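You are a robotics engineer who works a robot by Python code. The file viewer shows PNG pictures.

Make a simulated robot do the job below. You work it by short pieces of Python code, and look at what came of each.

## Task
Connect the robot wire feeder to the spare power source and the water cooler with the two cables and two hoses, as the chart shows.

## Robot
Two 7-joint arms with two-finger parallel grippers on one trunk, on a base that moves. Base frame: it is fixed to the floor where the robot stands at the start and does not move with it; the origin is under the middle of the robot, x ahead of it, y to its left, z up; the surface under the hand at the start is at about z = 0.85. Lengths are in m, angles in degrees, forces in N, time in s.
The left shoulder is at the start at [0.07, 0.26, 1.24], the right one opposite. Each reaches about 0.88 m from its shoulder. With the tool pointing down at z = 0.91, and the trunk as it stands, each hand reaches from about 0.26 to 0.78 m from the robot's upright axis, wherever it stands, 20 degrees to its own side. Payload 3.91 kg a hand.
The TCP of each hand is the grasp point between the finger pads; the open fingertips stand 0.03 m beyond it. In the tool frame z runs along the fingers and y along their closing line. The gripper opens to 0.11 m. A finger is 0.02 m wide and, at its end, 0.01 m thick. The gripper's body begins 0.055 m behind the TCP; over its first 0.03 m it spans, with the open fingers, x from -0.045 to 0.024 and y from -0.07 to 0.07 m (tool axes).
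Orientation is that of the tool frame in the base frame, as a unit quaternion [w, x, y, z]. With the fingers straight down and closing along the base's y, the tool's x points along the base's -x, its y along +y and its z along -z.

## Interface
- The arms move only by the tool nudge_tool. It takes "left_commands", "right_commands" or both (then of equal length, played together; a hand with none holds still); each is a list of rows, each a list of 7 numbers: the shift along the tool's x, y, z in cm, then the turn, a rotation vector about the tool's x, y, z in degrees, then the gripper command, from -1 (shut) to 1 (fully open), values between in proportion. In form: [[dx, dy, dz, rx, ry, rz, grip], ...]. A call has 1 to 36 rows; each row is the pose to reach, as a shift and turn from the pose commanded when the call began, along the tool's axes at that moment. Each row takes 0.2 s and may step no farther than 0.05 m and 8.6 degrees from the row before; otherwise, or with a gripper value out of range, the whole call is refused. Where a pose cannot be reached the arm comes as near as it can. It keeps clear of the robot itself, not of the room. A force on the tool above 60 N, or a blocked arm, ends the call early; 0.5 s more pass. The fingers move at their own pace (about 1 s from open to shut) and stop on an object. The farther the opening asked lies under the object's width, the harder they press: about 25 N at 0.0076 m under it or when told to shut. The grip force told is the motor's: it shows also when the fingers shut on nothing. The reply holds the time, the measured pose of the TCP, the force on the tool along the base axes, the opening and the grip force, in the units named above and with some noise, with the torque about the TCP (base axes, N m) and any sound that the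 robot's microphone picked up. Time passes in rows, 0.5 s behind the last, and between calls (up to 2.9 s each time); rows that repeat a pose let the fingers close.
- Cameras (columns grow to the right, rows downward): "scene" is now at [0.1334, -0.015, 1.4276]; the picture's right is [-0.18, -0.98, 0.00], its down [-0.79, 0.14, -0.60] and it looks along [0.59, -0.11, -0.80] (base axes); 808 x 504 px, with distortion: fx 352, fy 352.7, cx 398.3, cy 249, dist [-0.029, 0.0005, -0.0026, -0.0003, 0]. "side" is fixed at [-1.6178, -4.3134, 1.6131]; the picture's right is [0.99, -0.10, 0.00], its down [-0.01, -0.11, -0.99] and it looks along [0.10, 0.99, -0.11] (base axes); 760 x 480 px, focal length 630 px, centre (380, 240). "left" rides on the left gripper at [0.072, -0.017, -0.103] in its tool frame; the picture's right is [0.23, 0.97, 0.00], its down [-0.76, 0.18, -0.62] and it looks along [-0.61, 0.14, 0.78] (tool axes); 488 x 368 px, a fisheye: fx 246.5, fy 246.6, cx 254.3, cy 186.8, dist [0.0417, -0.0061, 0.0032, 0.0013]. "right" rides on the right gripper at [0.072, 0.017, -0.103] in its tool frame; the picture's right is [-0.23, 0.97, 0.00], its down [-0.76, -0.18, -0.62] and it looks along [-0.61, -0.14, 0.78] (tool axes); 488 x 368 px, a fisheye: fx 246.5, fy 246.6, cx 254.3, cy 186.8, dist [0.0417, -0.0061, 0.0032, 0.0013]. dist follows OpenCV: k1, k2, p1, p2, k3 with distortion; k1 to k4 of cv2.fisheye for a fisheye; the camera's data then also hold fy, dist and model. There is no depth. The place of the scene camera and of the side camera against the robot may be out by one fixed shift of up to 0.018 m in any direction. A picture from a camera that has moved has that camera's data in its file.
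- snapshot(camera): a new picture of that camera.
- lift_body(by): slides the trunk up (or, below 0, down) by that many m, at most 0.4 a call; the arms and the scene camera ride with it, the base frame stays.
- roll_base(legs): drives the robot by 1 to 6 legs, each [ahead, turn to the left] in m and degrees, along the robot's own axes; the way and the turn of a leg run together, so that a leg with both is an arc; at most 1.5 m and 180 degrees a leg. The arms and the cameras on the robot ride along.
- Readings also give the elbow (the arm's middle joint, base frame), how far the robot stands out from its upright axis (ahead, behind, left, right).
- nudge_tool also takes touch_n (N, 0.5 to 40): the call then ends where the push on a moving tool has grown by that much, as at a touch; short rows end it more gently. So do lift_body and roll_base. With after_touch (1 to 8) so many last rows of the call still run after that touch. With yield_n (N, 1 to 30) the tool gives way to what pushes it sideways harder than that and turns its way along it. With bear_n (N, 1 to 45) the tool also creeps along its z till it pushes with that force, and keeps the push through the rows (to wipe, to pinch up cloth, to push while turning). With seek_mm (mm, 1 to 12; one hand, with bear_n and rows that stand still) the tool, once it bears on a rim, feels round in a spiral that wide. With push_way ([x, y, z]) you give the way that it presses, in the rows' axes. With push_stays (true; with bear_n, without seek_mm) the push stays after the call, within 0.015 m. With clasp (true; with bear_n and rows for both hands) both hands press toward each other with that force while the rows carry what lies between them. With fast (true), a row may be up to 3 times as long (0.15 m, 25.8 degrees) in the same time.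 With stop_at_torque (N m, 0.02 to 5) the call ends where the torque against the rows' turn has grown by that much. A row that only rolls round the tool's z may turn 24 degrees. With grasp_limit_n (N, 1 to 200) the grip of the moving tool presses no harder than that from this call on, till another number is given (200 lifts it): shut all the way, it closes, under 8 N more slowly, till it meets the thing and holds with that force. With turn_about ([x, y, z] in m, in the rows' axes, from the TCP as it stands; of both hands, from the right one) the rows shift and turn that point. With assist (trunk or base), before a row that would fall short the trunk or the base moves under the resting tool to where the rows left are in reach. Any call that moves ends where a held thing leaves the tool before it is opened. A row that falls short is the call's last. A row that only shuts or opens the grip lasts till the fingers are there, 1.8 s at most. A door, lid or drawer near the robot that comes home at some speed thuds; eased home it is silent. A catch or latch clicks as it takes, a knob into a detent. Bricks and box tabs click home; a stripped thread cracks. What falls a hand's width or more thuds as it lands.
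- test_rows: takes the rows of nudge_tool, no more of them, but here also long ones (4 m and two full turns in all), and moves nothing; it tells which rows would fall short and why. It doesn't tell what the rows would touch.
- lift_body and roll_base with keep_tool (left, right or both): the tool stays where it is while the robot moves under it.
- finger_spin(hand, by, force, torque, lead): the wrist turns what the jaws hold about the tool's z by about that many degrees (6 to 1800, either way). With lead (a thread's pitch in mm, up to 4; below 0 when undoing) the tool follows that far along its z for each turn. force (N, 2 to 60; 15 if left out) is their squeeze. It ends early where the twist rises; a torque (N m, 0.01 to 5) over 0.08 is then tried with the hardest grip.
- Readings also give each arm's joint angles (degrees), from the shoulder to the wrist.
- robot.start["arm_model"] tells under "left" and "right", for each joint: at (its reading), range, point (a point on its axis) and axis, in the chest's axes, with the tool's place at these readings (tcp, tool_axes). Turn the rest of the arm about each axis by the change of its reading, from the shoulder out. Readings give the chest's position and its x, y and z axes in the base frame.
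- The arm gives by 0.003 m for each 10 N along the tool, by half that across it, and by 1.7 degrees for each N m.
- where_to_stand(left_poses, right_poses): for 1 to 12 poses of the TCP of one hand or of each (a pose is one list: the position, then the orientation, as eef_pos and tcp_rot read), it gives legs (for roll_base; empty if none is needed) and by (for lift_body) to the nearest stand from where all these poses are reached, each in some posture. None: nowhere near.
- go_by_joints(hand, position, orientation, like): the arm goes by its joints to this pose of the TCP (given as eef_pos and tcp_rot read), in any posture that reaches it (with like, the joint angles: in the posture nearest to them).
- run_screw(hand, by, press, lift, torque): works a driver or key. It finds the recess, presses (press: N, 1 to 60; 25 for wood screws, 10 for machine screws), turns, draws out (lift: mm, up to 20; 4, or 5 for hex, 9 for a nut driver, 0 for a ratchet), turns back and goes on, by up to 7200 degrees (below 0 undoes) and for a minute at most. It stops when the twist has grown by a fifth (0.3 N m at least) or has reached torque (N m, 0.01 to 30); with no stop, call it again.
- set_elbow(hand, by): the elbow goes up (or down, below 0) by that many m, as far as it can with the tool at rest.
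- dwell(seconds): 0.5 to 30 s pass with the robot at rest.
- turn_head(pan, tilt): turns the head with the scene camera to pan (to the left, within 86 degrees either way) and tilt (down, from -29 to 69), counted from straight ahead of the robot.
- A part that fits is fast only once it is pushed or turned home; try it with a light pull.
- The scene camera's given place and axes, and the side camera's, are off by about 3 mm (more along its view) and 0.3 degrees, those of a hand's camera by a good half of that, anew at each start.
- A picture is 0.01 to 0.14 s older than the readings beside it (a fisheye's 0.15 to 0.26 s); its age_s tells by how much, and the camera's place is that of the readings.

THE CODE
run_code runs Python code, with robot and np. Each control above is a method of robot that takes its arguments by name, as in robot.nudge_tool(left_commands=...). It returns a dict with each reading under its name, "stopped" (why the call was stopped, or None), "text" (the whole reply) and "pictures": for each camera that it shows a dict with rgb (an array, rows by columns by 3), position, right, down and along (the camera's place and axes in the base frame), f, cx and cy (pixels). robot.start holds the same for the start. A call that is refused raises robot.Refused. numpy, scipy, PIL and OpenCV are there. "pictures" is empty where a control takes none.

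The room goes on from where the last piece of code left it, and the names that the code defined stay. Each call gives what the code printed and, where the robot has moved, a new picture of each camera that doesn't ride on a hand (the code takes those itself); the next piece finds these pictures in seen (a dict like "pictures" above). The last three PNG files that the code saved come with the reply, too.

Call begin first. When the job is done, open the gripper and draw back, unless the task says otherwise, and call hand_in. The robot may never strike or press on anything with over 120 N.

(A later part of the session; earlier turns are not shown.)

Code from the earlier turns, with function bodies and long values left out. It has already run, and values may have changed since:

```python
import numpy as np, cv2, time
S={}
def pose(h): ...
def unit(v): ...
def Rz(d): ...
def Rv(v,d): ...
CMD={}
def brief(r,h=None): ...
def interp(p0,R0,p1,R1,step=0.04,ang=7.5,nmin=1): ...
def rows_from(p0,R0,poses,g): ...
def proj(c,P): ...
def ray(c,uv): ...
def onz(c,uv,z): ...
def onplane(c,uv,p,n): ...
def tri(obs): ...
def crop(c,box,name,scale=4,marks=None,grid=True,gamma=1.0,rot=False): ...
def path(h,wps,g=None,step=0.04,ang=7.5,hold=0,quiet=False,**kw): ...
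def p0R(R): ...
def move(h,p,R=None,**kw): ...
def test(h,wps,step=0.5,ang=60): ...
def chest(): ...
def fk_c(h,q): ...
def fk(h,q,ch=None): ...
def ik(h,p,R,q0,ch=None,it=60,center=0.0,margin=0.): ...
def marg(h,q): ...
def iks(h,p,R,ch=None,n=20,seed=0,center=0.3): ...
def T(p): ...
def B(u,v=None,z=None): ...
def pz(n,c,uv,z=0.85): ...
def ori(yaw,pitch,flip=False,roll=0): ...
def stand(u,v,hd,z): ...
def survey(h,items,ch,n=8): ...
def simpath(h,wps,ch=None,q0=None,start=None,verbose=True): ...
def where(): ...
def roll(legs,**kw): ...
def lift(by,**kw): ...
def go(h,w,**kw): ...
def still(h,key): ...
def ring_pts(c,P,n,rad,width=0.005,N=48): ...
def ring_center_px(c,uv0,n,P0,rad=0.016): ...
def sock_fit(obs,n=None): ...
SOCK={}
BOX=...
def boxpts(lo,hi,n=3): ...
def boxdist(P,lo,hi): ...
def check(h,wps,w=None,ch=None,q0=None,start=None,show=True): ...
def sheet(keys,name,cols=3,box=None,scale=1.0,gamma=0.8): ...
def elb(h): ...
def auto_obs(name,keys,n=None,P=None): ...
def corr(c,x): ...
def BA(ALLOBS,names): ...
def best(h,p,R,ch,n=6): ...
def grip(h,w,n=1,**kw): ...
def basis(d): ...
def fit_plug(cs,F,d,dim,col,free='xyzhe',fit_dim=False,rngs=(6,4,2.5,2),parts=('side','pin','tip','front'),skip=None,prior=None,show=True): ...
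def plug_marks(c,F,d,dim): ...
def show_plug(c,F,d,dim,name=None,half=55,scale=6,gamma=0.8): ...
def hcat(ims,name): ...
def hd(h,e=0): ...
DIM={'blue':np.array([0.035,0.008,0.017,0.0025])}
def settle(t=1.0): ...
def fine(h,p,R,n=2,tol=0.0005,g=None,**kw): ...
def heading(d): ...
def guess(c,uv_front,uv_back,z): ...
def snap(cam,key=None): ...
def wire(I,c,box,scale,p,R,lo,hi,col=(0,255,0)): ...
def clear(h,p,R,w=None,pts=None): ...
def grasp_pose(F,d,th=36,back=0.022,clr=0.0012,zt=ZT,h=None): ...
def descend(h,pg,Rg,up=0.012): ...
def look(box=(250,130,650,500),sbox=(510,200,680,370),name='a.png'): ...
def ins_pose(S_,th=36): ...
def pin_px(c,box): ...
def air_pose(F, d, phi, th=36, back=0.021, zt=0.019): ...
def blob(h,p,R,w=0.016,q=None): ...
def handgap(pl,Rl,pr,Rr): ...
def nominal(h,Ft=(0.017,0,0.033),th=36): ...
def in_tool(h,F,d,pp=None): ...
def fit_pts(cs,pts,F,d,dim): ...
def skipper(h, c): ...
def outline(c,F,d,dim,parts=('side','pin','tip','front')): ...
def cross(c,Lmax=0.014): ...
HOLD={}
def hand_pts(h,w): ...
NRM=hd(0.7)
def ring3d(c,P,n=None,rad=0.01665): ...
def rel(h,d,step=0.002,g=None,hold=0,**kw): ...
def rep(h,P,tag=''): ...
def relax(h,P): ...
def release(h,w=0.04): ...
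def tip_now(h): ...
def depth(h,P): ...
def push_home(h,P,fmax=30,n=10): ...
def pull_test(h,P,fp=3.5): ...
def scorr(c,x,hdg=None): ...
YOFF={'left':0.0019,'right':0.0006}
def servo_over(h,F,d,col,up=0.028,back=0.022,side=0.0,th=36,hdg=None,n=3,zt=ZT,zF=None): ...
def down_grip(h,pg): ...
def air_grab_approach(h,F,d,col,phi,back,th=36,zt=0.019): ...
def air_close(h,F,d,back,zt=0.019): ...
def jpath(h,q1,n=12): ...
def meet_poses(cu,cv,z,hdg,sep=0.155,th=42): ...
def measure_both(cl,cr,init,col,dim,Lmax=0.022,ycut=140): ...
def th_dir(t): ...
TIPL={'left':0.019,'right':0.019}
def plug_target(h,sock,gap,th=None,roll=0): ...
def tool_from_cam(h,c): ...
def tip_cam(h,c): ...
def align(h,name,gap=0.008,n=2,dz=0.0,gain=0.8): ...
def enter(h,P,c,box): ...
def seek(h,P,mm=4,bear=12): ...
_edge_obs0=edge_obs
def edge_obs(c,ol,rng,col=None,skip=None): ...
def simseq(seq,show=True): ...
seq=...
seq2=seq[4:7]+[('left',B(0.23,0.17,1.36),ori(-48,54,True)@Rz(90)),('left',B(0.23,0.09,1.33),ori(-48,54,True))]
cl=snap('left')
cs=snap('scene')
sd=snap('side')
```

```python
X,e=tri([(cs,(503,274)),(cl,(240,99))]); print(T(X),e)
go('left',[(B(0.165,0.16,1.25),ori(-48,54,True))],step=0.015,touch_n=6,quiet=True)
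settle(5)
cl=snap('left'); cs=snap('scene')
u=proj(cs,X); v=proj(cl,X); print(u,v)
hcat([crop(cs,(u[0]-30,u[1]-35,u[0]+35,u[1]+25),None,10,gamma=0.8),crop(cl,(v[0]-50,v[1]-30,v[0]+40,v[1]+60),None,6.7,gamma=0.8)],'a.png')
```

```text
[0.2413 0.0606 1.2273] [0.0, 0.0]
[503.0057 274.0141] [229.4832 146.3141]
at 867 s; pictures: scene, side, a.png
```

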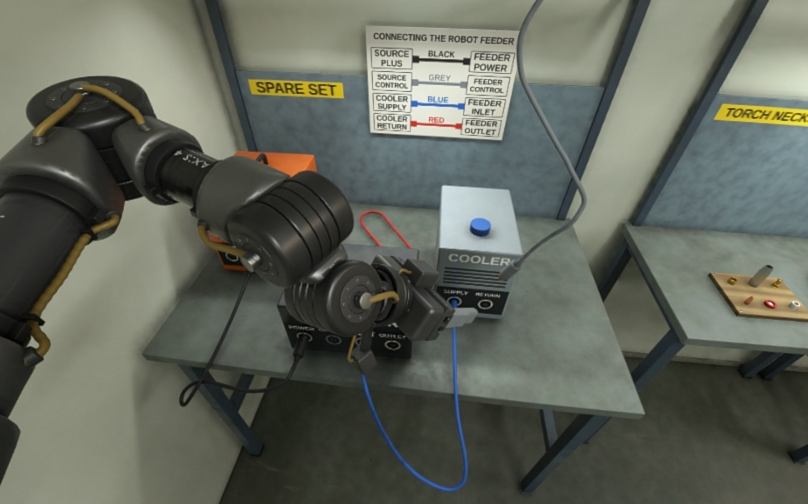

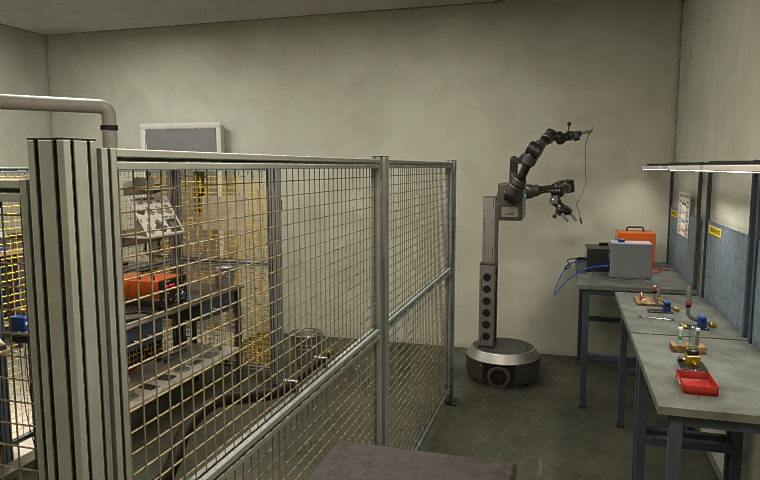

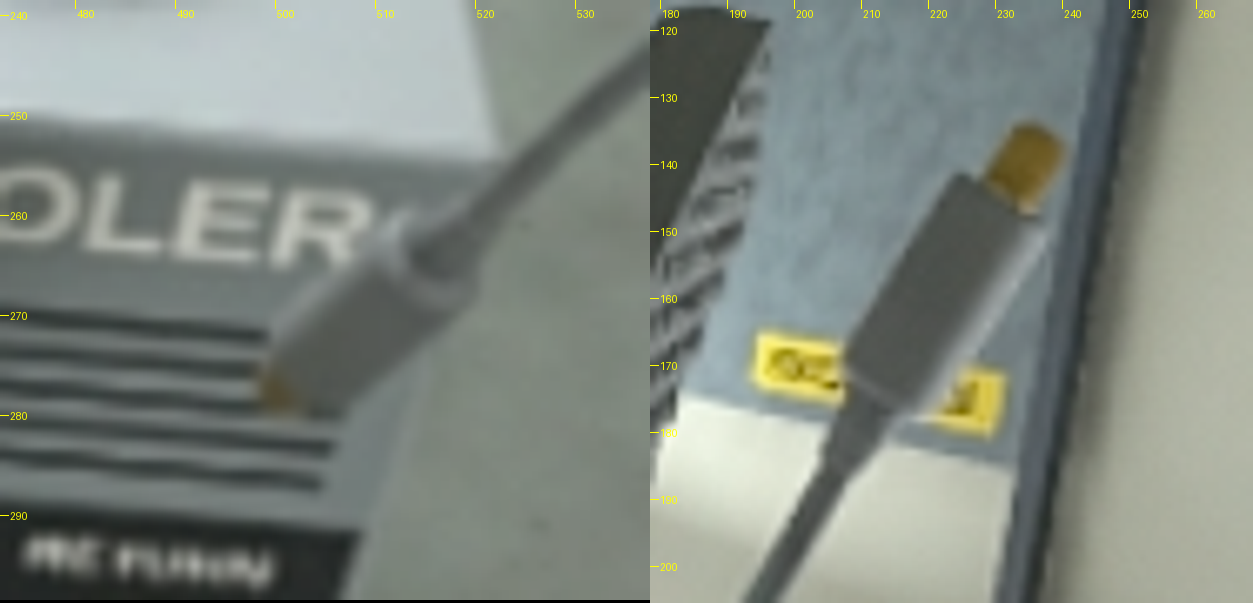

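```python
tp,e1=tri([(cs,(499.6,278.6)),(cl,(237.2,134.6))]); bk,e2=tri([(cs,(514.8,264.6)),(cl,(214,175))])
d=unit(tp-bk); F=tp-d*0.012
print(T(tp),e1,T(bk),e2,np.linalg.norm(tp-bk),T(d))
DIM['grey']=[0.036,0.0088,0.0122,0.0044]
F,d,dm=fit_plug([cs,cl],F,d,DIM['grey'],'grey',rngs=(2.5,2,2))
Fa,da=F,d
pg,Rg=air_pose(F,d,-48,36,0.022); pg=pg-Rg[:,1]*YOFF['left']
w=[(pg-hd(-48)*0.09,Rg),(pg-hd(-48)*0.04,Rg),(pg,Rg)]
simpath('left',w); check('left',w,w=0.07)
hcat([show_plug(c,F,d,DIM['grey'],half=40,scale=7) for c in (cs,cl)],'a.png')
```

```text
[0.2452 0.0632 1.2135] [0.6, 0.9] [0.2345 0.051  1.2579] [1.1, 1.6] 0.0473344682025153 [ 0.2263  0.2572 -0.9395]
F [0.2426 0.0614 1.2263] head 87.4 elev -60.9 dim [0.036  0.0088 0.0122 0.0044] n 71 med 0.40
   [0.169 0.12  1.26 ] [ 120.   -9. -107.  120.  -70.  -21.  166.] minmarg 5 err [0.    0.015] elbow [0.1  0.35 1.59]
   [0.203 0.083 1.26 ] [ 116.  -10. -106.  107.  -70.  -20.  155.] minmarg 11 err [0.    0.011] elbow [0.11 0.34 1.57]
   [0.23  0.054 1.26 ] [ 113.  -12. -104.   96.  -70.  -19.  147.] minmarg 11 err [0.    0.008] elbow [0.12 0.32 1.55]
clearance [(0.224, 'finger/cooler'), (0.224, 'finger/feeder'), (0.252, 'finger/cap'), (0.281, 'body/feeder')] q [ 113.  -13. -104.   96.  -69.  -19.  147.]
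at 867 s; pictures: a.png
```

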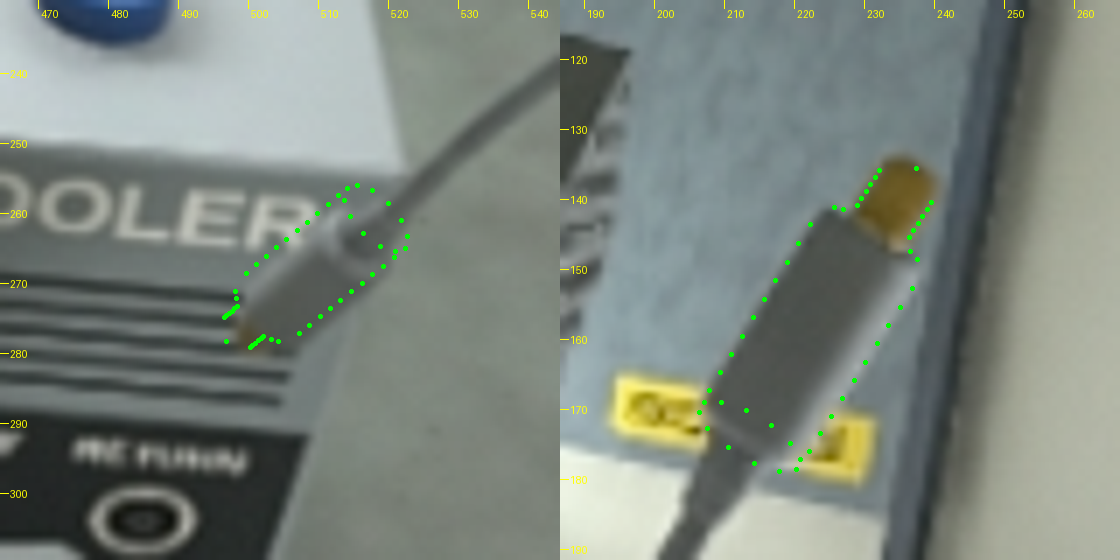

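```python
cl1=cl
w=[(B(0.27,0.18,1.25),ori(-95,54,True))]
simpath('left',w); check('left',w,w=0.07)
go('left',w,step=0.02,ang=6,quiet=True); settle(1.5)
cl2=snap('left')
d=unit(tp-bk); F=tp-d*0.0122
F,d,dm=fit_plug([cl1,cl2],F,d,DIM['grey'],'grey',rngs=(4,2.5,2,2)); print(T(d))
hcat([show_plug(c,F,d,DIM['grey'],half=40,scale=5) for c in (cs,cl1,cl2)],'a.png')
```

```text
[0.27 0.18 1.25] [ 86.  28. -83.  91. -46.  21.  68.] minmarg 14 err [0.    0.005] elbow [0.13 0.58 1.39]
clearance [(0.181, 'finger/cooler'), (0.206, 'finger/feeder'), (0.213, 'body/cooler'), (0.216, 'upper/wall')] q [ 87.  28. -85.  91. -44.  22.  69.]
F [0.2448 0.0594 1.2258] head 54.5 elev -68.4 dim [0.036  0.0088 0.0122 0.0044] n 77 med 0.24
[ 0.2137  0.3    -0.9297]
at 870 s; pictures: scene, side, a.png
```

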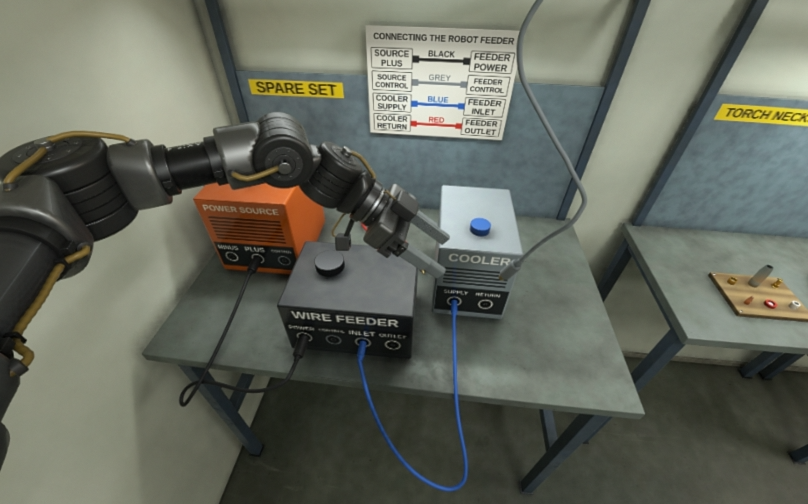

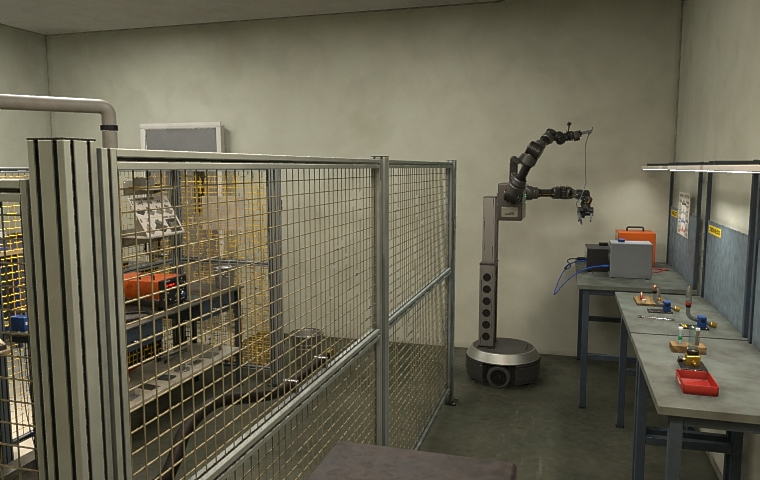

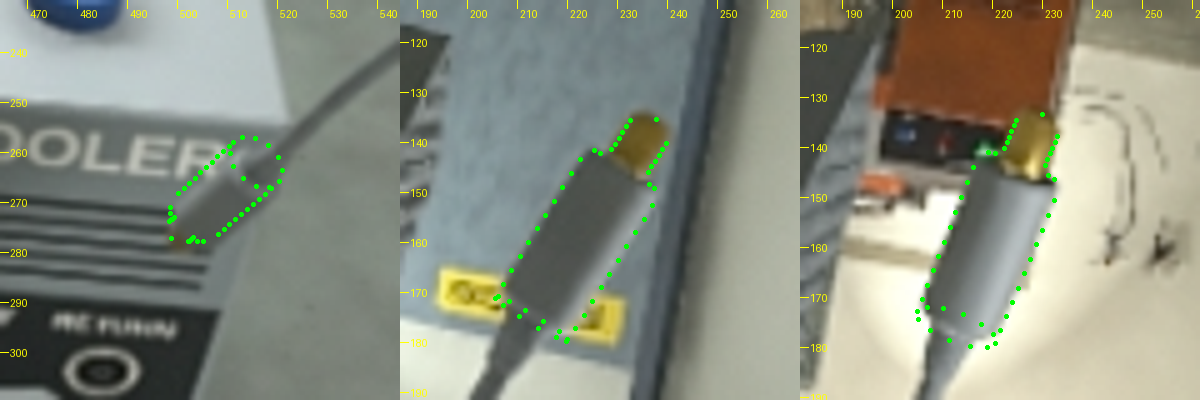

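```python
def air_approach2(h,F,d,col,phi,back,th=37,zt=0.019,pre=0.09):
    pg,Rg=air_pose(F,d,phi,th,back,zt); pg=pg-Rg[:,1]*YOFF[h]
    f=hd(phi); f=unit(f-d*(f@d))
    w=[(pg-f*pre,Rg),(pg-f*0.04,Rg),(pg,Rg)]
    simpath(h,w); check(h,w,w=0.07); CMD[h]=None
    go(h,w[:2],step=0.015,ang=6,quiet=True); settle(0.5); CMD[h]=None; go(h,w[2:],step=0.01,quiet=True); settle(1)
    c=snap(h); F0,d0=F,d
    F,d,_=fit_plug([c],F,d,DIM[col],col,free='xyzhe',rngs=(5,3,2),prior=lambda F2,d2:list((F2-F0)*1000*0.3)+list((d2-d0)*40))
    p,R=pose(h); print('grasp point in tool',(R.T@(F-d*back-p)*1000).round(1),'want',[0,YOFF[h]*1000,zt*1000]); in_tool(h,F,d)
    return F,d,c
F,d,c=air_approach2('left',F,d,'grey',-58,0.022)
show_plug(c,F,d,DIM['grey'],'a.png',half=90,scale=4)
```

```text
[0.177 0.134 1.27 ] [ 109.    7. -100.  128.  -66.  -37.  145.] minmarg 16 err [0.    0.009] elbow [0.14 0.45 1.54]
   [0.205 0.093 1.264] [106.   3. -99. 117. -63. -36. 136.] minmarg 20 err [0.    0.008] elbow [0.15 0.42 1.52]
   [0.228 0.061 1.258] [103.   0. -97. 107. -61. -35. 128.] minmarg 23 err [0.    0.005] elbow [0.15 0.41 1.49]
clearance [(0.192, 'finger/cooler'), (0.212, 'finger/feeder'), (0.23, 'cam/feeder'), (0.23, 'finger/cap')] q [103.   0. -97. 107. -61. -35. 128.]
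F [0.2422 0.0604 1.2278] head 56.6 elev -68.6 dim [0.036  0.0088 0.0122 0.0044] n 39 med 0.25
grasp point in tool [-0.4  0.3 15.5] want [0, 1.9, 19.0]
    left F_t [17.2 -0.  28.6] theta 36.6 yaw -0.9 tip_t [31.1 -0.3 38.9]
at 876 s; pictures: scene, side, a.png
```

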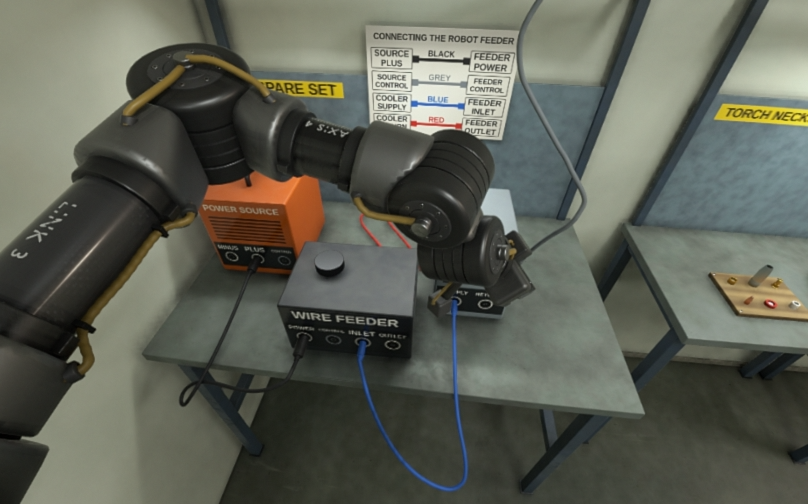

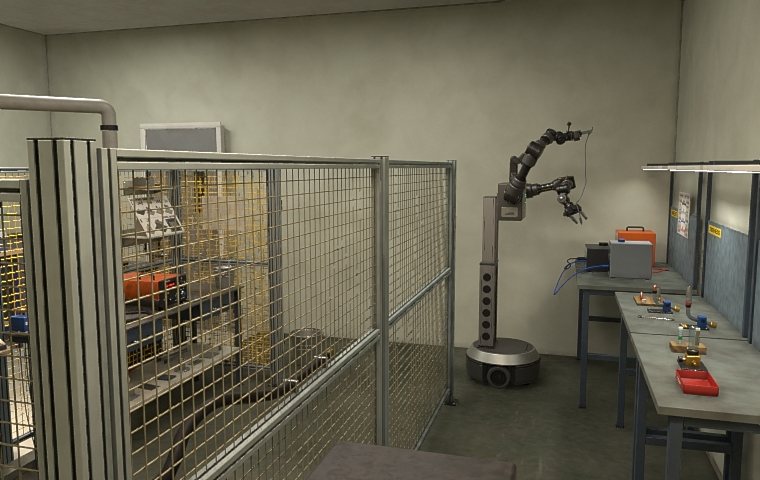

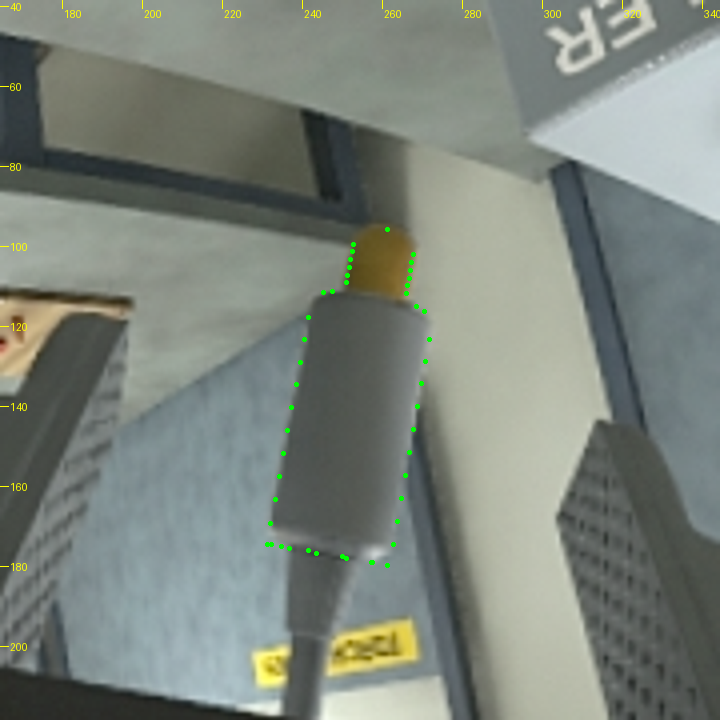

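```python
Fm=(F+B(0.2448,0.0594,1.2258))/2
c=air_close('left',Fm,d,0.022)
show_plug(c,*nominal('left',(0.0176,YOFF['left'],0.0322),37),DIM['grey'],'a.png',half=80,scale=4)
pl,Rl,pr,Rr=meet_poses(0.27,0.19,1.27,0)
seq=[('right',B(0.25,-0.02,1.68),ori(15,85)),
('left',B(0.23,0.19,1.28),ori(-50,54,True)@Rz(90)),
('right',B(0.24,-0.07,1.45),ori(30,60)),
('left',B(0.25,0.27,1.28),ori(-50,45)),
('right',B(0.25,0.02,1.30),ori(50,45)),
('left',pl,Rl),('right',pr,Rr)]
simseq(seq)
```

```text
t=877.9 stopped=None
  left p=[0.233, -0.0272, 1.2585] q=[0.393, 0.632, 0.658, -0.113] F=[0.4, -0.2, -0.5] T=[-0.02, -0.02, -0.02] open=0.0160 gf=24.8 j=[103.7, -0.4, -98.5, 107.5, -60.6, -35.0, 129.4]
  >> left joints allow a turn about the tool's z of: [250.0, -50.0]
right [ 0.25 -0.02  1.68] [139.  42. -84. 116. -67. -25. -29.] marg 17 err 0.000 gap 0.229 dist 0.57 elbow [-0.04 -0.31  1.64] (0.44, 'finger', 'lamp')
left [0.23 0.19 1.28] [ 95.  29. -90. 125. -49. -32.  37.] marg 19 err 0.000 gap 0.238 dist 0.45 elbow [0.13 0.59 1.45] (0.232, 'upper', 'wall')
right [ 0.24 -0.07  1.45] [118.  60. -85. 127. -58. -10. -49.] marg 17 err 0.000 gap 0.228 dist 0.42 elbow [-0.05 -0.39  1.52] (0.378, 'finger', 'cooler')
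left [0.25 0.27 1.28] [ 98.  39. -89. 122. -55. -17. -58.] marg 19 err 0.000 gap 0.232 dist 0.38 elbow [0.1  0.65 1.46] (0.178, 'upper', 'wall')
right [0.25 0.02 1.3 ] [100.  47. -88. 120. -53.  -7. -68.] marg 17 err 0.000 gap 0.175 dist 0.35 elbow [ 0.04 -0.34  1.47] (0.247, 'finger', 'cooler')
left [0.27 0.27 1.27] [ 98.  36. -90. 116. -56. -14. -61.] marg 28 err 0.000 gap 0.175 dist 0.25 elbow [0.11 0.63 1.46] (0.191, 'upper', 'wall')
right [0.27 0.11 1.27] [ 98.  31. -90. 112. -55. -13. -62.] marg 26 err 0.000 gap 0.080 dist 0.22 elbow [ 0.1  -0.25  1.46] (0.212, 'finger', 'cooler')
at 878 s; pictures: scene, side, a.png
```

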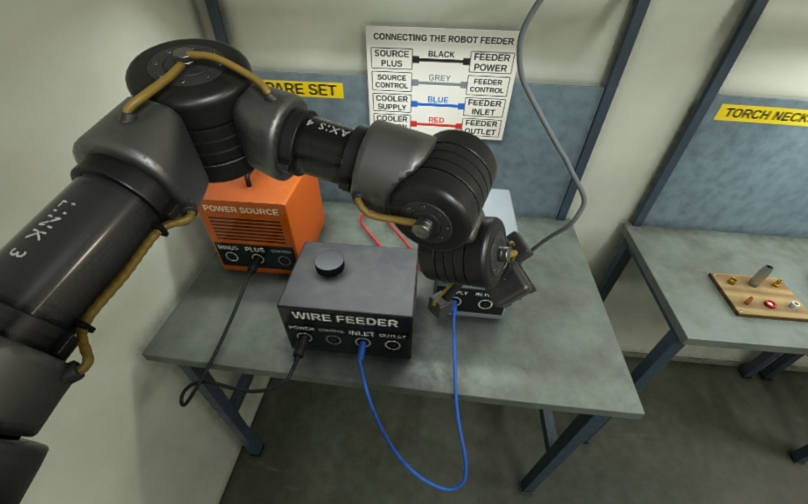

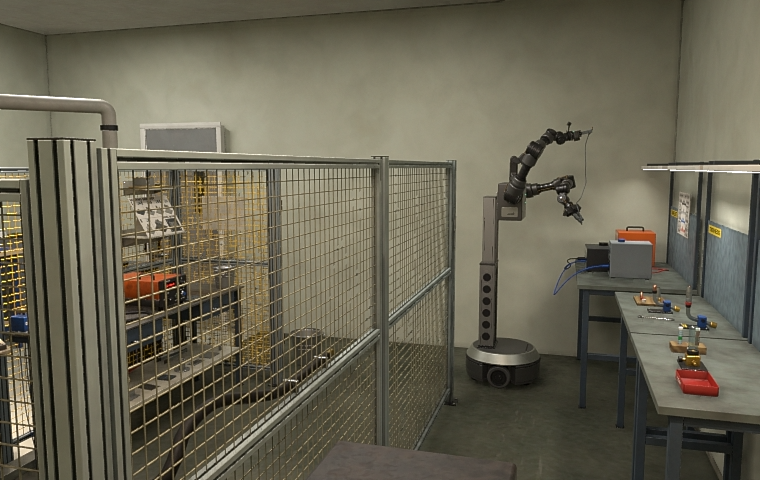

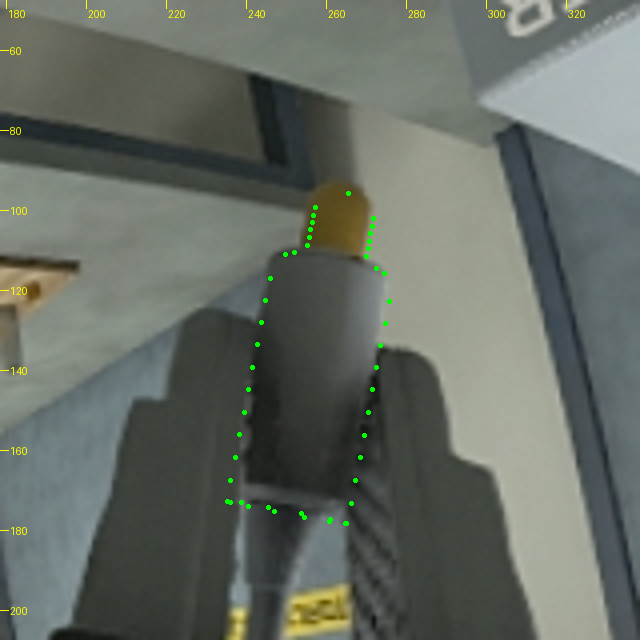

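```python
CMD.clear()
def runseq(seq,step=0.025,ang=6):
    for h,p,R in seq:
        r=go(h,[(p,R)],step=step,ang=ang,quiet=True); print(h,r['stopped'],S[h+'_opening'],S[h+'_joint angles'],S[h+'_wrist_force'])
        assert r['stopped'] is None
runseq(seq)
settle(1.5)
cl=snap('left'); cr=snap('right')
init={h:nominal(h,(0.018,YOFF[h],0.031),36) for h in('left','right')}
measure_both(cl,cr,init,'grey',DIM['grey'])
```

```text
right None 0.0164 [149.8, 42.0, -100.5, 116.6, -55.9, -22.1, -26.8] [-0.1, 0.9, 0.0]
left None 0.016 [104.9, 28.6, -103.8, 124.9, -36.8, -31.1, 37.7] [-0.4, 0.6, -0.2]
right None 0.0164 [133.9, 58.5, -107.3, 127.7, -46.6, -9.0, -47.1] [0.5, -0.3, -0.7]
left None 0.016 [112.7, 36.6, -110.6, 122.4, -38.2, -15.2, -55.6] [0.7, 0.1, -0.3]
right None 0.0164 [115.3, 45.0, -111.7, 121.1, -36.9, -5.7, -64.6] [-0.5, -0.9, 0.4]
left None 0.016 [111.6, 34.1, -111.0, 116.6, -39.4, -11.3, -57.1] [-0.2, 0.1, -0.5]
right None 0.0164 [111.0, 28.8, -110.9, 113.7, -37.5, -10.2, -57.3] [-0.1, -0.4, -0.2]
own
    left F_t [17.9  0.5 31.9] theta 36.0 yaw -2.4 tip_t [31.8 -0.2 42. ]
both [0.036  0.009  0.0121 0.0031]
    left F_t [18.9  0.9 30. ] theta 31.1 yaw -0.3 tip_t [33.6  0.8 38.9]
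own
    right F_t [17.6  1.3 28.7] theta 36.0 yaw -1.1 tip_t [31.6  1.  38.8]
both [0.036  0.0094 0.0138 0.0038]
    right F_t [15.4  0.5 32. ] theta 43.0 yaw -4.1 tip_t [27.9 -0.7 43.7]
at 896 s; pictures: scene, side, a.png
```

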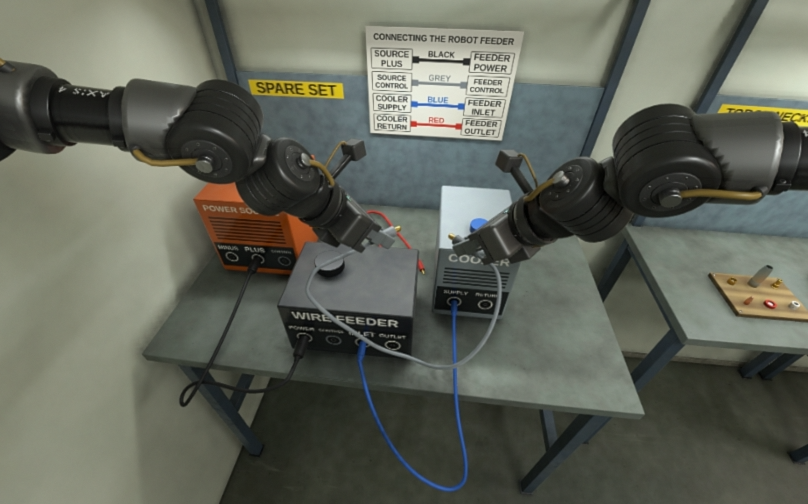

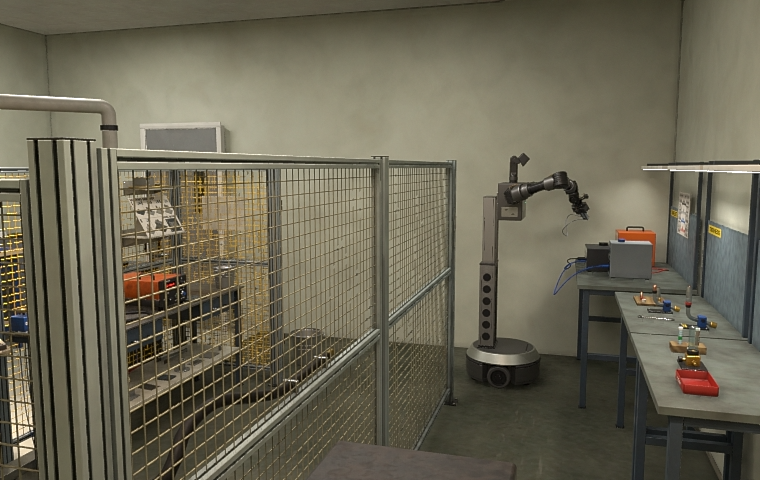

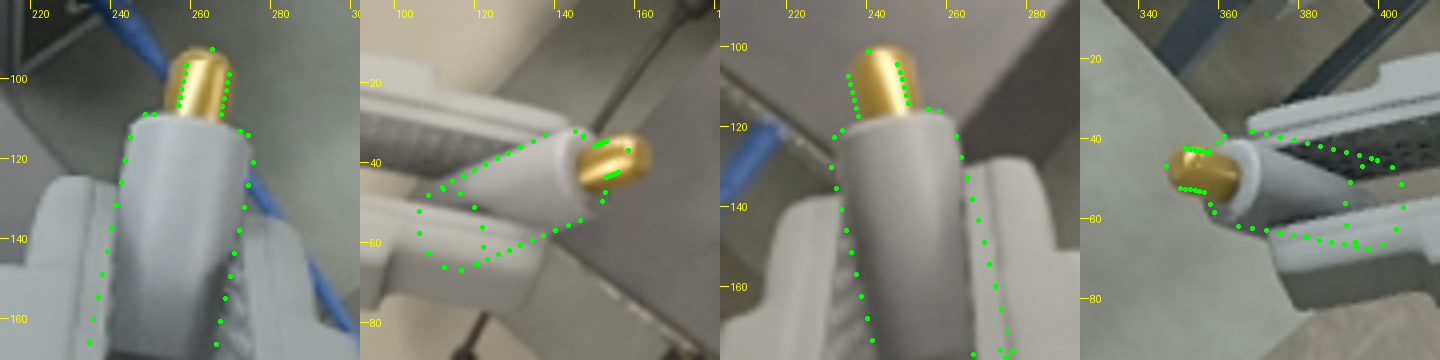

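```python
_edge_obs1=edge_obs
PIN_BY_COLOUR=True
def edge_obs(c,ol,rng,col=None,skip=None):
    if col!='grey' or not PIN_BY_COLOUR: return _edge_obs1(c,ol,rng,col,skip)
    s1=lambda uv,tag: tag in('pin','tip') or (skip is not None and skip(uv,tag))
    s0=lambda uv,tag: tag not in('pin','tip') or (skip is not None and skip(uv,tag))
    return _edge_obs1(c,ol,rng,col,s1)+_edge_obs0(c,ol,rng,col,s0)
DIM['grey']=[0.036,0.009,0.012,0.0045]
ims=[]
for h,c,co in(('left',cl,cr),('right',cr,cl)):
    F0,d0=init[h]
    sk=lambda uv,tag,h=h: tag=='side' and 200<uv[0]<300 and uv[1]>135
    F,d,dm=fit_plug([c,cross(co,0.012)],F0,d0,DIM['grey'],'grey',skip=sk,rngs=(4,2.5,2,1.5),show=True,prior=lambda F2,d2,d0=d0:list((d2-d0)*5)); HOLD[h]=in_tool(h,F,d); TIPL[h]=0.012
    ims+=[show_plug(x,F,d,dm,half=36,scale=6,gamma=0.9) for x in(c,co)]
hcat(ims,'a.png')
```

```text
F [0.2917 0.2395 1.2597] head -48.3 elev 5.9 dim [0.036  0.009  0.012  0.0045] n 63 med 0.22
    left F_t [18.5  0.5 31.5] theta 36.0 yaw -1.7 tip_t [32.4 -0.1 41.6]
F [0.2879 0.1382 1.2535] head 49.2 elev 1.4 dim [0.036  0.009  0.012  0.0045] n 59 med 0.34
    right F_t [14.8  0.8 33.6] theta 40.6 yaw 0.9 tip_t [27.9  1.  44.8]
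at 896 s; pictures: a.png
```

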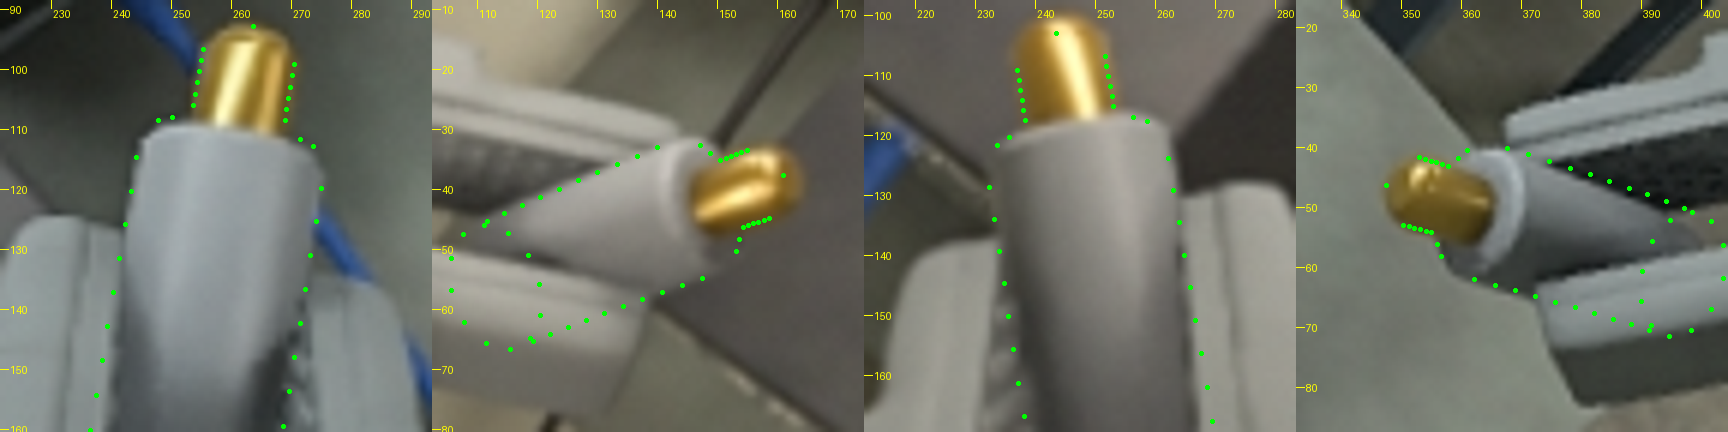

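```python
ims=[]
tips={'left':(263.3,92.7),'right':(243.2,99.3)}
for h,c,co in(('left',cl,cr),('right',cr,cl)):
    F0,d0=init[h]
    def sk(uv,tag,h=h):
        if tag=='tip': return True
        if tag=='side' and 200<uv[0]<300: return uv[1]>135
        if tag=='side' and h=='left': return uv[1]>52 and uv[0]<138
        if tag=='side' and h=='right': return uv[1]>58 and uv[0]>372
        return False
    def pr_(F2,d2,d0=d0,c=c,h=h):
        t=[o for o in outline(c,F2,d2,DIM['grey'],('tip',))][0][0]
        return list((d2-d0)*5)+[3*(proj(c,t)[1]-tips[h][1])]
    F,d,dm=fit_plug([c,cross(co,0.03)],F0,d0,DIM['grey'],'grey',skip=sk,rngs=(4,2.5,2,1.5),show=True,prior=pr_); HOLD[h]=in_tool(h,F,d); TIPL[h]=0.012
    ims+=[show_plug(x,F,d,dm,half=36,scale=6,gamma=0.9) for x in(c,co)]
hcat(ims,'a.png')
```

```text
F [0.2916 0.2395 1.2598] head -48.6 elev 5.7 dim [0.036  0.009  0.012  0.0045] n 51 med 0.28
    left F_t [18.5  0.5 31.4] theta 36.3 yaw -1.5 tip_t [32.4  0.  41.5]
F [0.2886 0.1389 1.2533] head 49.3 elev 5.5 dim [0.036  0.009  0.012  0.0045] n 50 med 0.17
    right F_t [15.4  0.8 34.4] theta 36.6 yaw 0.7 tip_t [29.2  1.  44.6]
at 896 s; pictures: a.png
```

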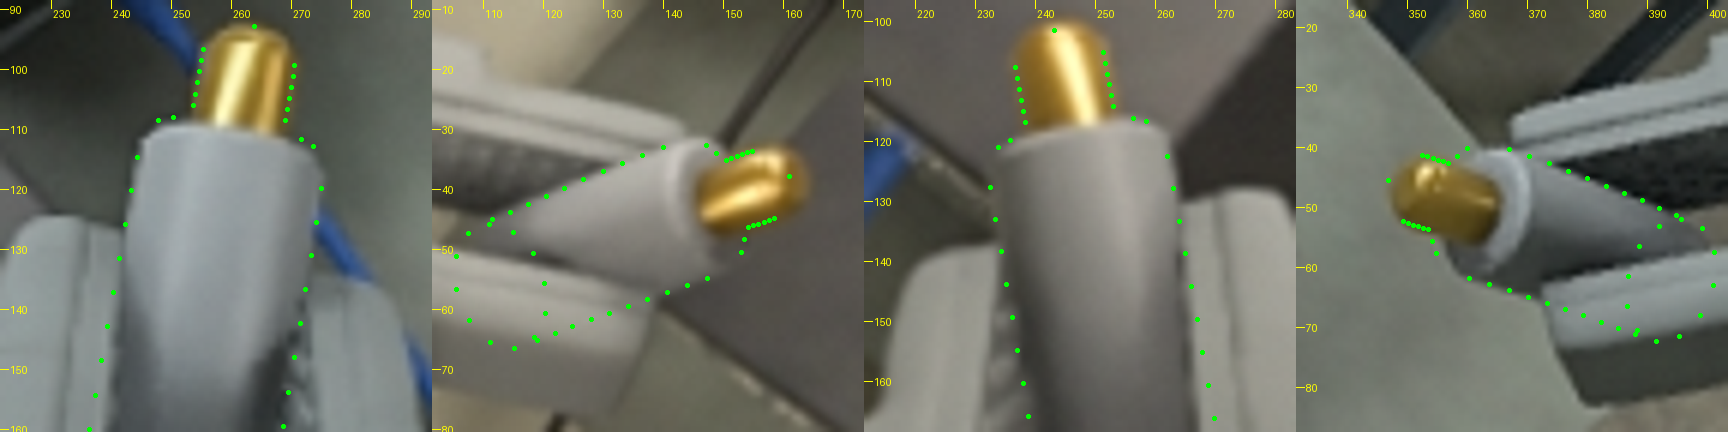

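```python
TIPL['left']=TIPL['right']=0.0127
print({k:T(v).round(4) for k,v in SOCK.items()})
for st in [(-0.26,0.187,-2,1.32),(-0.26,0.187,-2,1.27)]:
  ch=stand(*st)
  for ro in (0,-10,-18,10):
    p,R=plug_target('left',SOCK['sctl'],-0.0127,roll=ro)
    q=best('left',p,R,ch)
    print(st,ro,T(p).round(3),None if q is None else (q.round(0),round(marg('left',q)),T(fk('left',q,ch)[2][3]).round(2)),[(a,b+'/'+c) for a,b,c in clear('left',p,R,0.016,None if q is None else fk('left',q,ch)[2])[:4]])
print(BOX)
```

```text
{'supply': array([0.4377, 0.1014, 0.9182]), 'return': array([0.4377, 0.0218, 0.9181]), 'outlet': array([0.2924, 0.2434, 0.9171]), 'inlet': array([0.2914, 0.3134, 0.9168]), 'fctl': array([0.2905, 0.3835, 0.9165]), 'power': array([0.2895, 0.4534, 0.9162]), 'plus': array([0.5349, 0.6698, 0.915 ]), 'sctl': array([0.5354, 0.5896, 0.9158])}
(-0.26, 0.187, -2, 1.32) 0 [0.502 0.589 0.93 ] (array([ 70.,  38., -85.,  52., -38., -15., -83.]), 46, array([0.13, 0.64, 1.21])) [(0.004, 'finger/source'), (0.018, 'cam/source'), (0.025, 'body/feeder'), (0.042, 'body/source')]
(-0.26, 0.187, -2, 1.32) -10 [0.502 0.592 0.93 ] (array([ 69.,  39., -85.,  48., -36.,  -4., -80.]), 46, array([0.12, 0.65, 1.21])) [(0.004, 'finger/source'), (0.019, 'cam/source'), (0.034, 'body/feeder'), (0.042, 'body/source')]
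(-0.26, 0.187, -2, 1.32) -18 [0.502 0.594 0.929] (array([ 69.,  39., -85.,  44., -34.,   6., -77.]), 42, array([0.12, 0.65, 1.21])) [(0.004, 'finger/source'), (0.019, 'cam/source'), (0.042, 'body/feeder'), (0.042, 'body/source')]
(-0.26, 0.187, -2, 1.32) 10 [0.502 0.587 0.93 ] (array([ 70.,  36., -86.,  54., -39., -26., -85.]), 45, array([0.13, 0.63, 1.21])) [(0.004, 'finger/source'), (0.007, 'body/feeder'), (0.018, 'cam/source'), (0.024, 'fore/feeder')]
(-0.26, 0.187, -2, 1.27) 0 [0.502 0.589 0.93 ] (array([ 75.,  40., -85.,  58., -44., -17., -79.]), 40, array([0.12, 0.66, 1.19])) [(0.004, 'finger/source'), (0.018, 'cam/source'), (0.025, 'body/feeder'), (0.042, 'body/source')]
(-0.26, 0.187, -2, 1.27) -10 [0.502 0.592 0.93 ] (array([ 74.,  42., -85.,  55., -41.,  -6., -76.]), 43, array([0.12, 0.66, 1.19])) [(0.004, 'finger/source'), (0.019, 'cam/source'), (0.034, 'body/feeder'), (0.042, 'body/source')]
(-0.26, 0.187, -2, 1.27) -18 [0.502 0.594 0.929] (array([ 73.,  43., -85.,  52., -39.,   3., -74.]), 45, array([0.11, 0.67, 1.19])) [(0.004, 'finger/source'), (0.019, 'cam/source'), (0.042, 'body/feeder'), (0.042, 'body/source')]
(-0.26, 0.187, -2, 1.27) 10 [0.502 0.587 0.93 ] (array([ 75.,  38., -85.,  59., -46., -27., -81.]), 38, array([0.13, 0.64, 1.19])) [(0.004, 'finger/source'), (0.007, 'body/feeder'), (0.018, 'cam/source'), (0.024, 'fore/feeder')]
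{'feeder': ([0.289, 0.198, 0.85], [0.514, 0.502, 1.021]), 'knob': ([0.385, 0.378, 1.0], [0.455, 0.448, 1.05]), 'cooler': ([0.436, -0.033, 0.85], [0.712, 0.153, 1.092]), 'cap': ([0.49, 0.035, 1.08], [0.55, 0.09, 1.115]), 'source': ([0.532, 0.548, 0.85], [0.805, 0.802, 1.117]), 'handle': ([0.585, 0.662, 1.1], [0.745, 0.69, 1.155]), 'table': ([0.215, -0.32, 0.8], [0.92, 0.87, 0.85]), 'back': ([0.912, -1, 0.8], [1.1, 1, 1.7]), 'wall': ([-2, 0.895, 0], [2, 1.2, 2.5]), 'lamp': ([0.72, -1, 1.58], [1.0, 0.9, 1.64])}
at 896 s; pictures: none, as the robot has not moved
```

```python
roll([[0.03,0]],touch_n=15); lift(-0.10)
p,R=plug_target('left',SOCK['sctl'],0.03,roll=-10)
seq=[('left',B(0.25,0.42,1.17),ori(-25,40)),
('right',B(0.20,0.25,1.13),ori(40,42)),
('left',B(0.30,0.595,1.10),R),
('right',B(0.17,0.38,1.04),ori(38,42)),
('left',B(0.40,0.595,0.97),R),
('left',p,R)]
simseq(seq)
for h in('left','right'): check(h,[(a,b) for hh,a,b in seq if hh==h],w=0.016)
```

```text
t=897.7 stopped=None
  left p=[0.3778, 0.1387, 1.2697] q=[0.21, 0.758, -0.546, 0.29] F=[0.3, 0.5, -0.6] T=[0.0, -0.04, 0.01] open=0.0160 gf=25.4 j=[111.7, 34.1, -111.0, 116.7, -39.4, -11.3, -57.1]
  right p=[0.3174, -0.0042, 1.2679] q=[-0.092, 0.905, 0.229, 0.347] F=[-0.2, -0.3, -0.4] T=[-0.03, 0.0, -0.03] open=0.0164 gf=24.9 j=[111.0, 28.8, -110.9, 113.7, -37.5, -10.2, -57.3]
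stand [-0.2646  0.186  -1.9   ] chest z 1.4166
t=899.5 stopped=None
  left p=[0.3751, 0.1382, 1.1712] q=[0.209, 0.758, -0.546, 0.29] F=[-0.3, -0.1, -1.1] T=[0.01, -0.06, 0.01] open=0.0160 gf=25.2 j=[111.8, 34.1, -111.2, 116.7, -39.3, -11.3, -57.0]
  right p=[0.3147, -0.0035, 1.1705] q=[-0.092, 0.905, 0.229, 0.347] F=[0.2, -1.4, -0.5] T=[-0.04, 0.01, -0.02] open=0.0164 gf=25.5 j=[111.0, 28.9, -110.8, 113.7, -37.5, -10.2, -57.3]
chest z 1.3168
left [0.25 0.42 1.17] [ 110.   54. -100.  135.  -64.  -21.  -35.] marg 9 err 0.000 gap 0.110 dist 0.31 elbow [0.06 0.72 1.4 ] (0.102, 'upper', 'wall')
right [0.2  0.25 1.13] [ 105.    1. -102.  120.  -62.  -33.  -16.] marg 22 err 0.000 gap 0.097 dist 0.28 elbow [ 0.16 -0.07  1.41] (0.108, 'finger', 'feeder')
left [0.3  0.59 1.1 ] [ 91.  72. -92. 114. -56. -18. -47.] marg 12 err 0.000 gap 0.129 dist 0.36 elbow [-0.03  0.79  1.32] (0.036, 'upper', 'wall')
right [0.17 0.38 1.04] [  89.  -20. -102.   97.  -66.  -43.  -19.] marg 3 err 0.000 gap 0.168 dist 0.34 elbow [0.15 0.07 1.31] (0.091, 'finger', 'feeder')
left [0.4  0.59 0.97] [ 70.  57. -85.  84. -39. -17. -67.] marg 32 err 0.000 gap 0.167 dist 0.32 elbow [0.04 0.74 1.24] (0.037, 'body', 'feeder')
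left [0.46 0.59 0.93] [ 67.  45. -83.  62. -36. -10. -76.] marg 46 err 0.000 gap 0.194 dist 0.37 elbow [0.08 0.68 1.21] (0.034, 'body', 'feeder')
clearance [(0.034, 'body/feeder'), (0.036, 'upper/wall'), (0.047, 'finger/source'), (0.047, 'finger/table')] q [ 69.  46. -87.  63. -35.  -9. -74.]
clearance [(0.083, 'finger/feeder'), (0.123, 'body/feeder'), (0.138, 'finger/cooler'), (0.163, 'finger/table')] q [  91.  -20. -104.   97.  -64.  -42.  -18.]
at 900 s; pictures: scene, side
```

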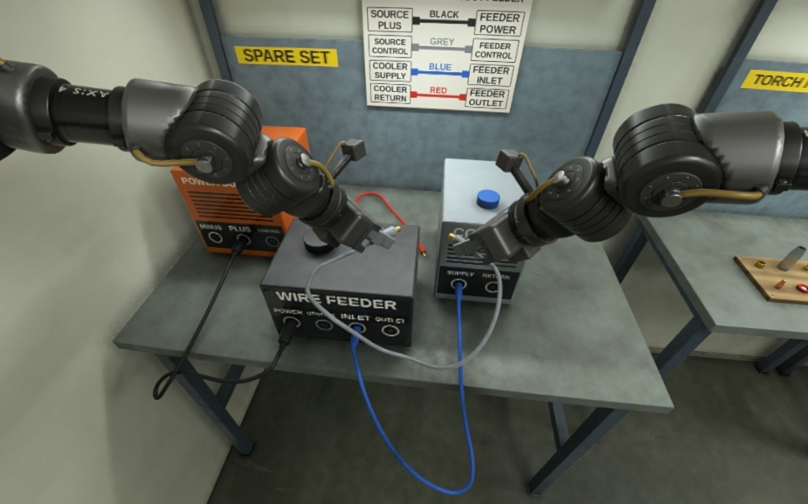

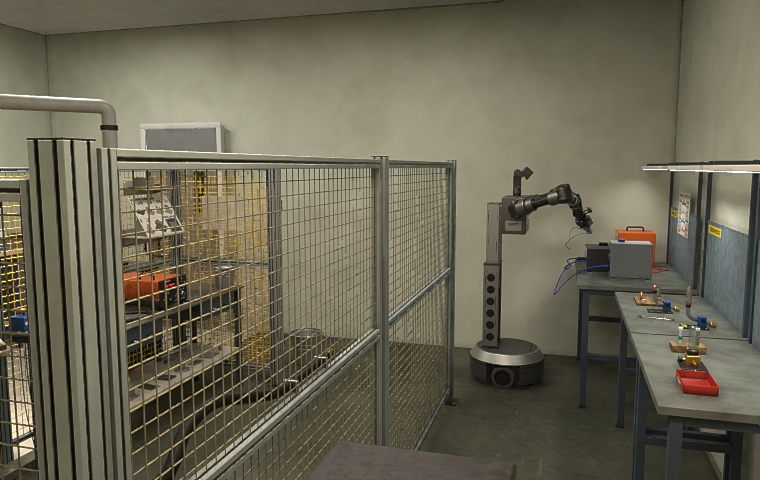

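```python
seq=[('left',B(0.29,0.42,1.16),ori(-25,40)),
('right',B(0.20,0.25,1.12),ori(45,42)),
('left',B(0.36,0.575,1.06),Rv(NRM,-10)@ori(-12,37)),
('right',B(0.17,0.36,1.04),ori(50,42)),
('left',B(0.41,0.594,0.96),R),
('left',p,R)]
simseq(seq)
for h in('left','right'): check(h,[(a,b) for hh,a,b in seq if hh==h],w=0.016)
```

```text
left [0.29 0.42 1.16] [106.  52. -99. 126. -60. -21. -43.] marg 18 err 0.000 gap 0.118 dist 0.31 elbow [0.07 0.72 1.38] (0.108, 'upper', 'wall')
right [0.2  0.25 1.12] [ 101.    4. -100.  119.  -59.  -33.  -26.] marg 24 err 0.000 gap 0.119 dist 0.28 elbow [ 0.17 -0.09  1.39] (0.101, 'finger', 'feeder')
left [0.36 0.57 1.06] [ 81.  65. -88.  99. -44. -11. -69.] marg 22 err 0.000 gap 0.140 dist 0.37 elbow [0.01 0.77 1.29] (0.057, 'finger', 'feeder')
right [0.17 0.36 1.04] [ 86. -10. -99. 103. -57. -41. -40.] marg 13 err 0.000 gap 0.189 dist 0.34 elbow [0.16 0.01 1.28] (0.094, 'finger', 'feeder')
left [0.41 0.59 0.96] [ 69.  55. -84.  81. -38. -16. -69.] marg 42 err 0.000 gap 0.193 dist 0.34 elbow [0.05 0.73 1.23] (0.036, 'body', 'feeder')
left [0.46 0.59 0.93] [ 67.  45. -82.  62. -36. -10. -77.] marg 47 err 0.000 gap 0.214 dist 0.39 elbow [0.08 0.68 1.21] (0.034, 'body', 'feeder')
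clearance [(0.034, 'body/feeder'), (0.038, 'finger/feeder'), (0.047, 'finger/source'), (0.047, 'finger/table')] q [ 69.  46. -86.  63. -35.  -9. -74.]
clearance [(0.083, 'finger/feeder'), (0.113, 'body/feeder'), (0.137, 'finger/cooler'), (0.158, 'wrist/feeder')] q [  87.  -10. -101.  103.  -55.  -41.  -39.]
at 900 s; pictures: none, as the robot has not moved
```

```python
CMD.clear()
runseq(seq[:4],step=0.02,ang=5); elb('left')
go('left',[(a,b) for _,a,b in seq[4:]],step=0.01,ang=4,touch_n=8)
settle(1); elb('left')
cl=snap('left'); cs=snap('scene')
hcat([crop(cs,(90,130,490,450),None,2.0,gamma=0.8),crop(cl,(120,0,400,220),None,2.9,gamma=0.75,marks=proj(cl,[SOCK['sctl'],tip_cam('left',cl)]))],'a.png')
```

```text
left None 0.0159 [116.6, 50.4, -115.7, 126.3, -50.0, -20.0, -42.4] [0.9, 0.2, -1.2]
right None 0.0164 [109.4, 1.9, -109.7, 120.3, -48.7, -31.5, -23.4] [0.7, 0.0, 0.7]
left None 0.0159 [101.8, 62.9, -120.1, 100.6, -30.5, -8.0, -62.6] [-0.6, 0.5, -0.5]
right None 0.0164 [98.1, -14.4, -113.3, 104.0, -43.4, -36.0, -30.8] [-0.2, -1.4, -0.1]
left j [101.8, 62.9, -120.1, 100.6, -30.5, -8.0, -62.6] elbow [0.017 0.765 1.342] left extent v 0.849
t=916.5 stopped=None
  left p=[0.6441, 0.3817, 0.9279] q=[0.138, 0.936, -0.145, 0.289] F=[0.3, 0.2, -0.2] T=[0.04, 0.0, -0.03] open=0.0159 gf=24.7 j=[82.9, 43.3, -119.5, 65.2, -20.2, -1.8, -56.1]
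  >> left joints allow a turn about the tool's z of: [130.0, -360.0]
left j [82.9, 43.3, -119.5, 65.3, -20.2, -1.9, -56.1] elbow [0.109 0.675 1.267] left extent v 0.764
at 918 s; pictures: scene, side, a.png
```

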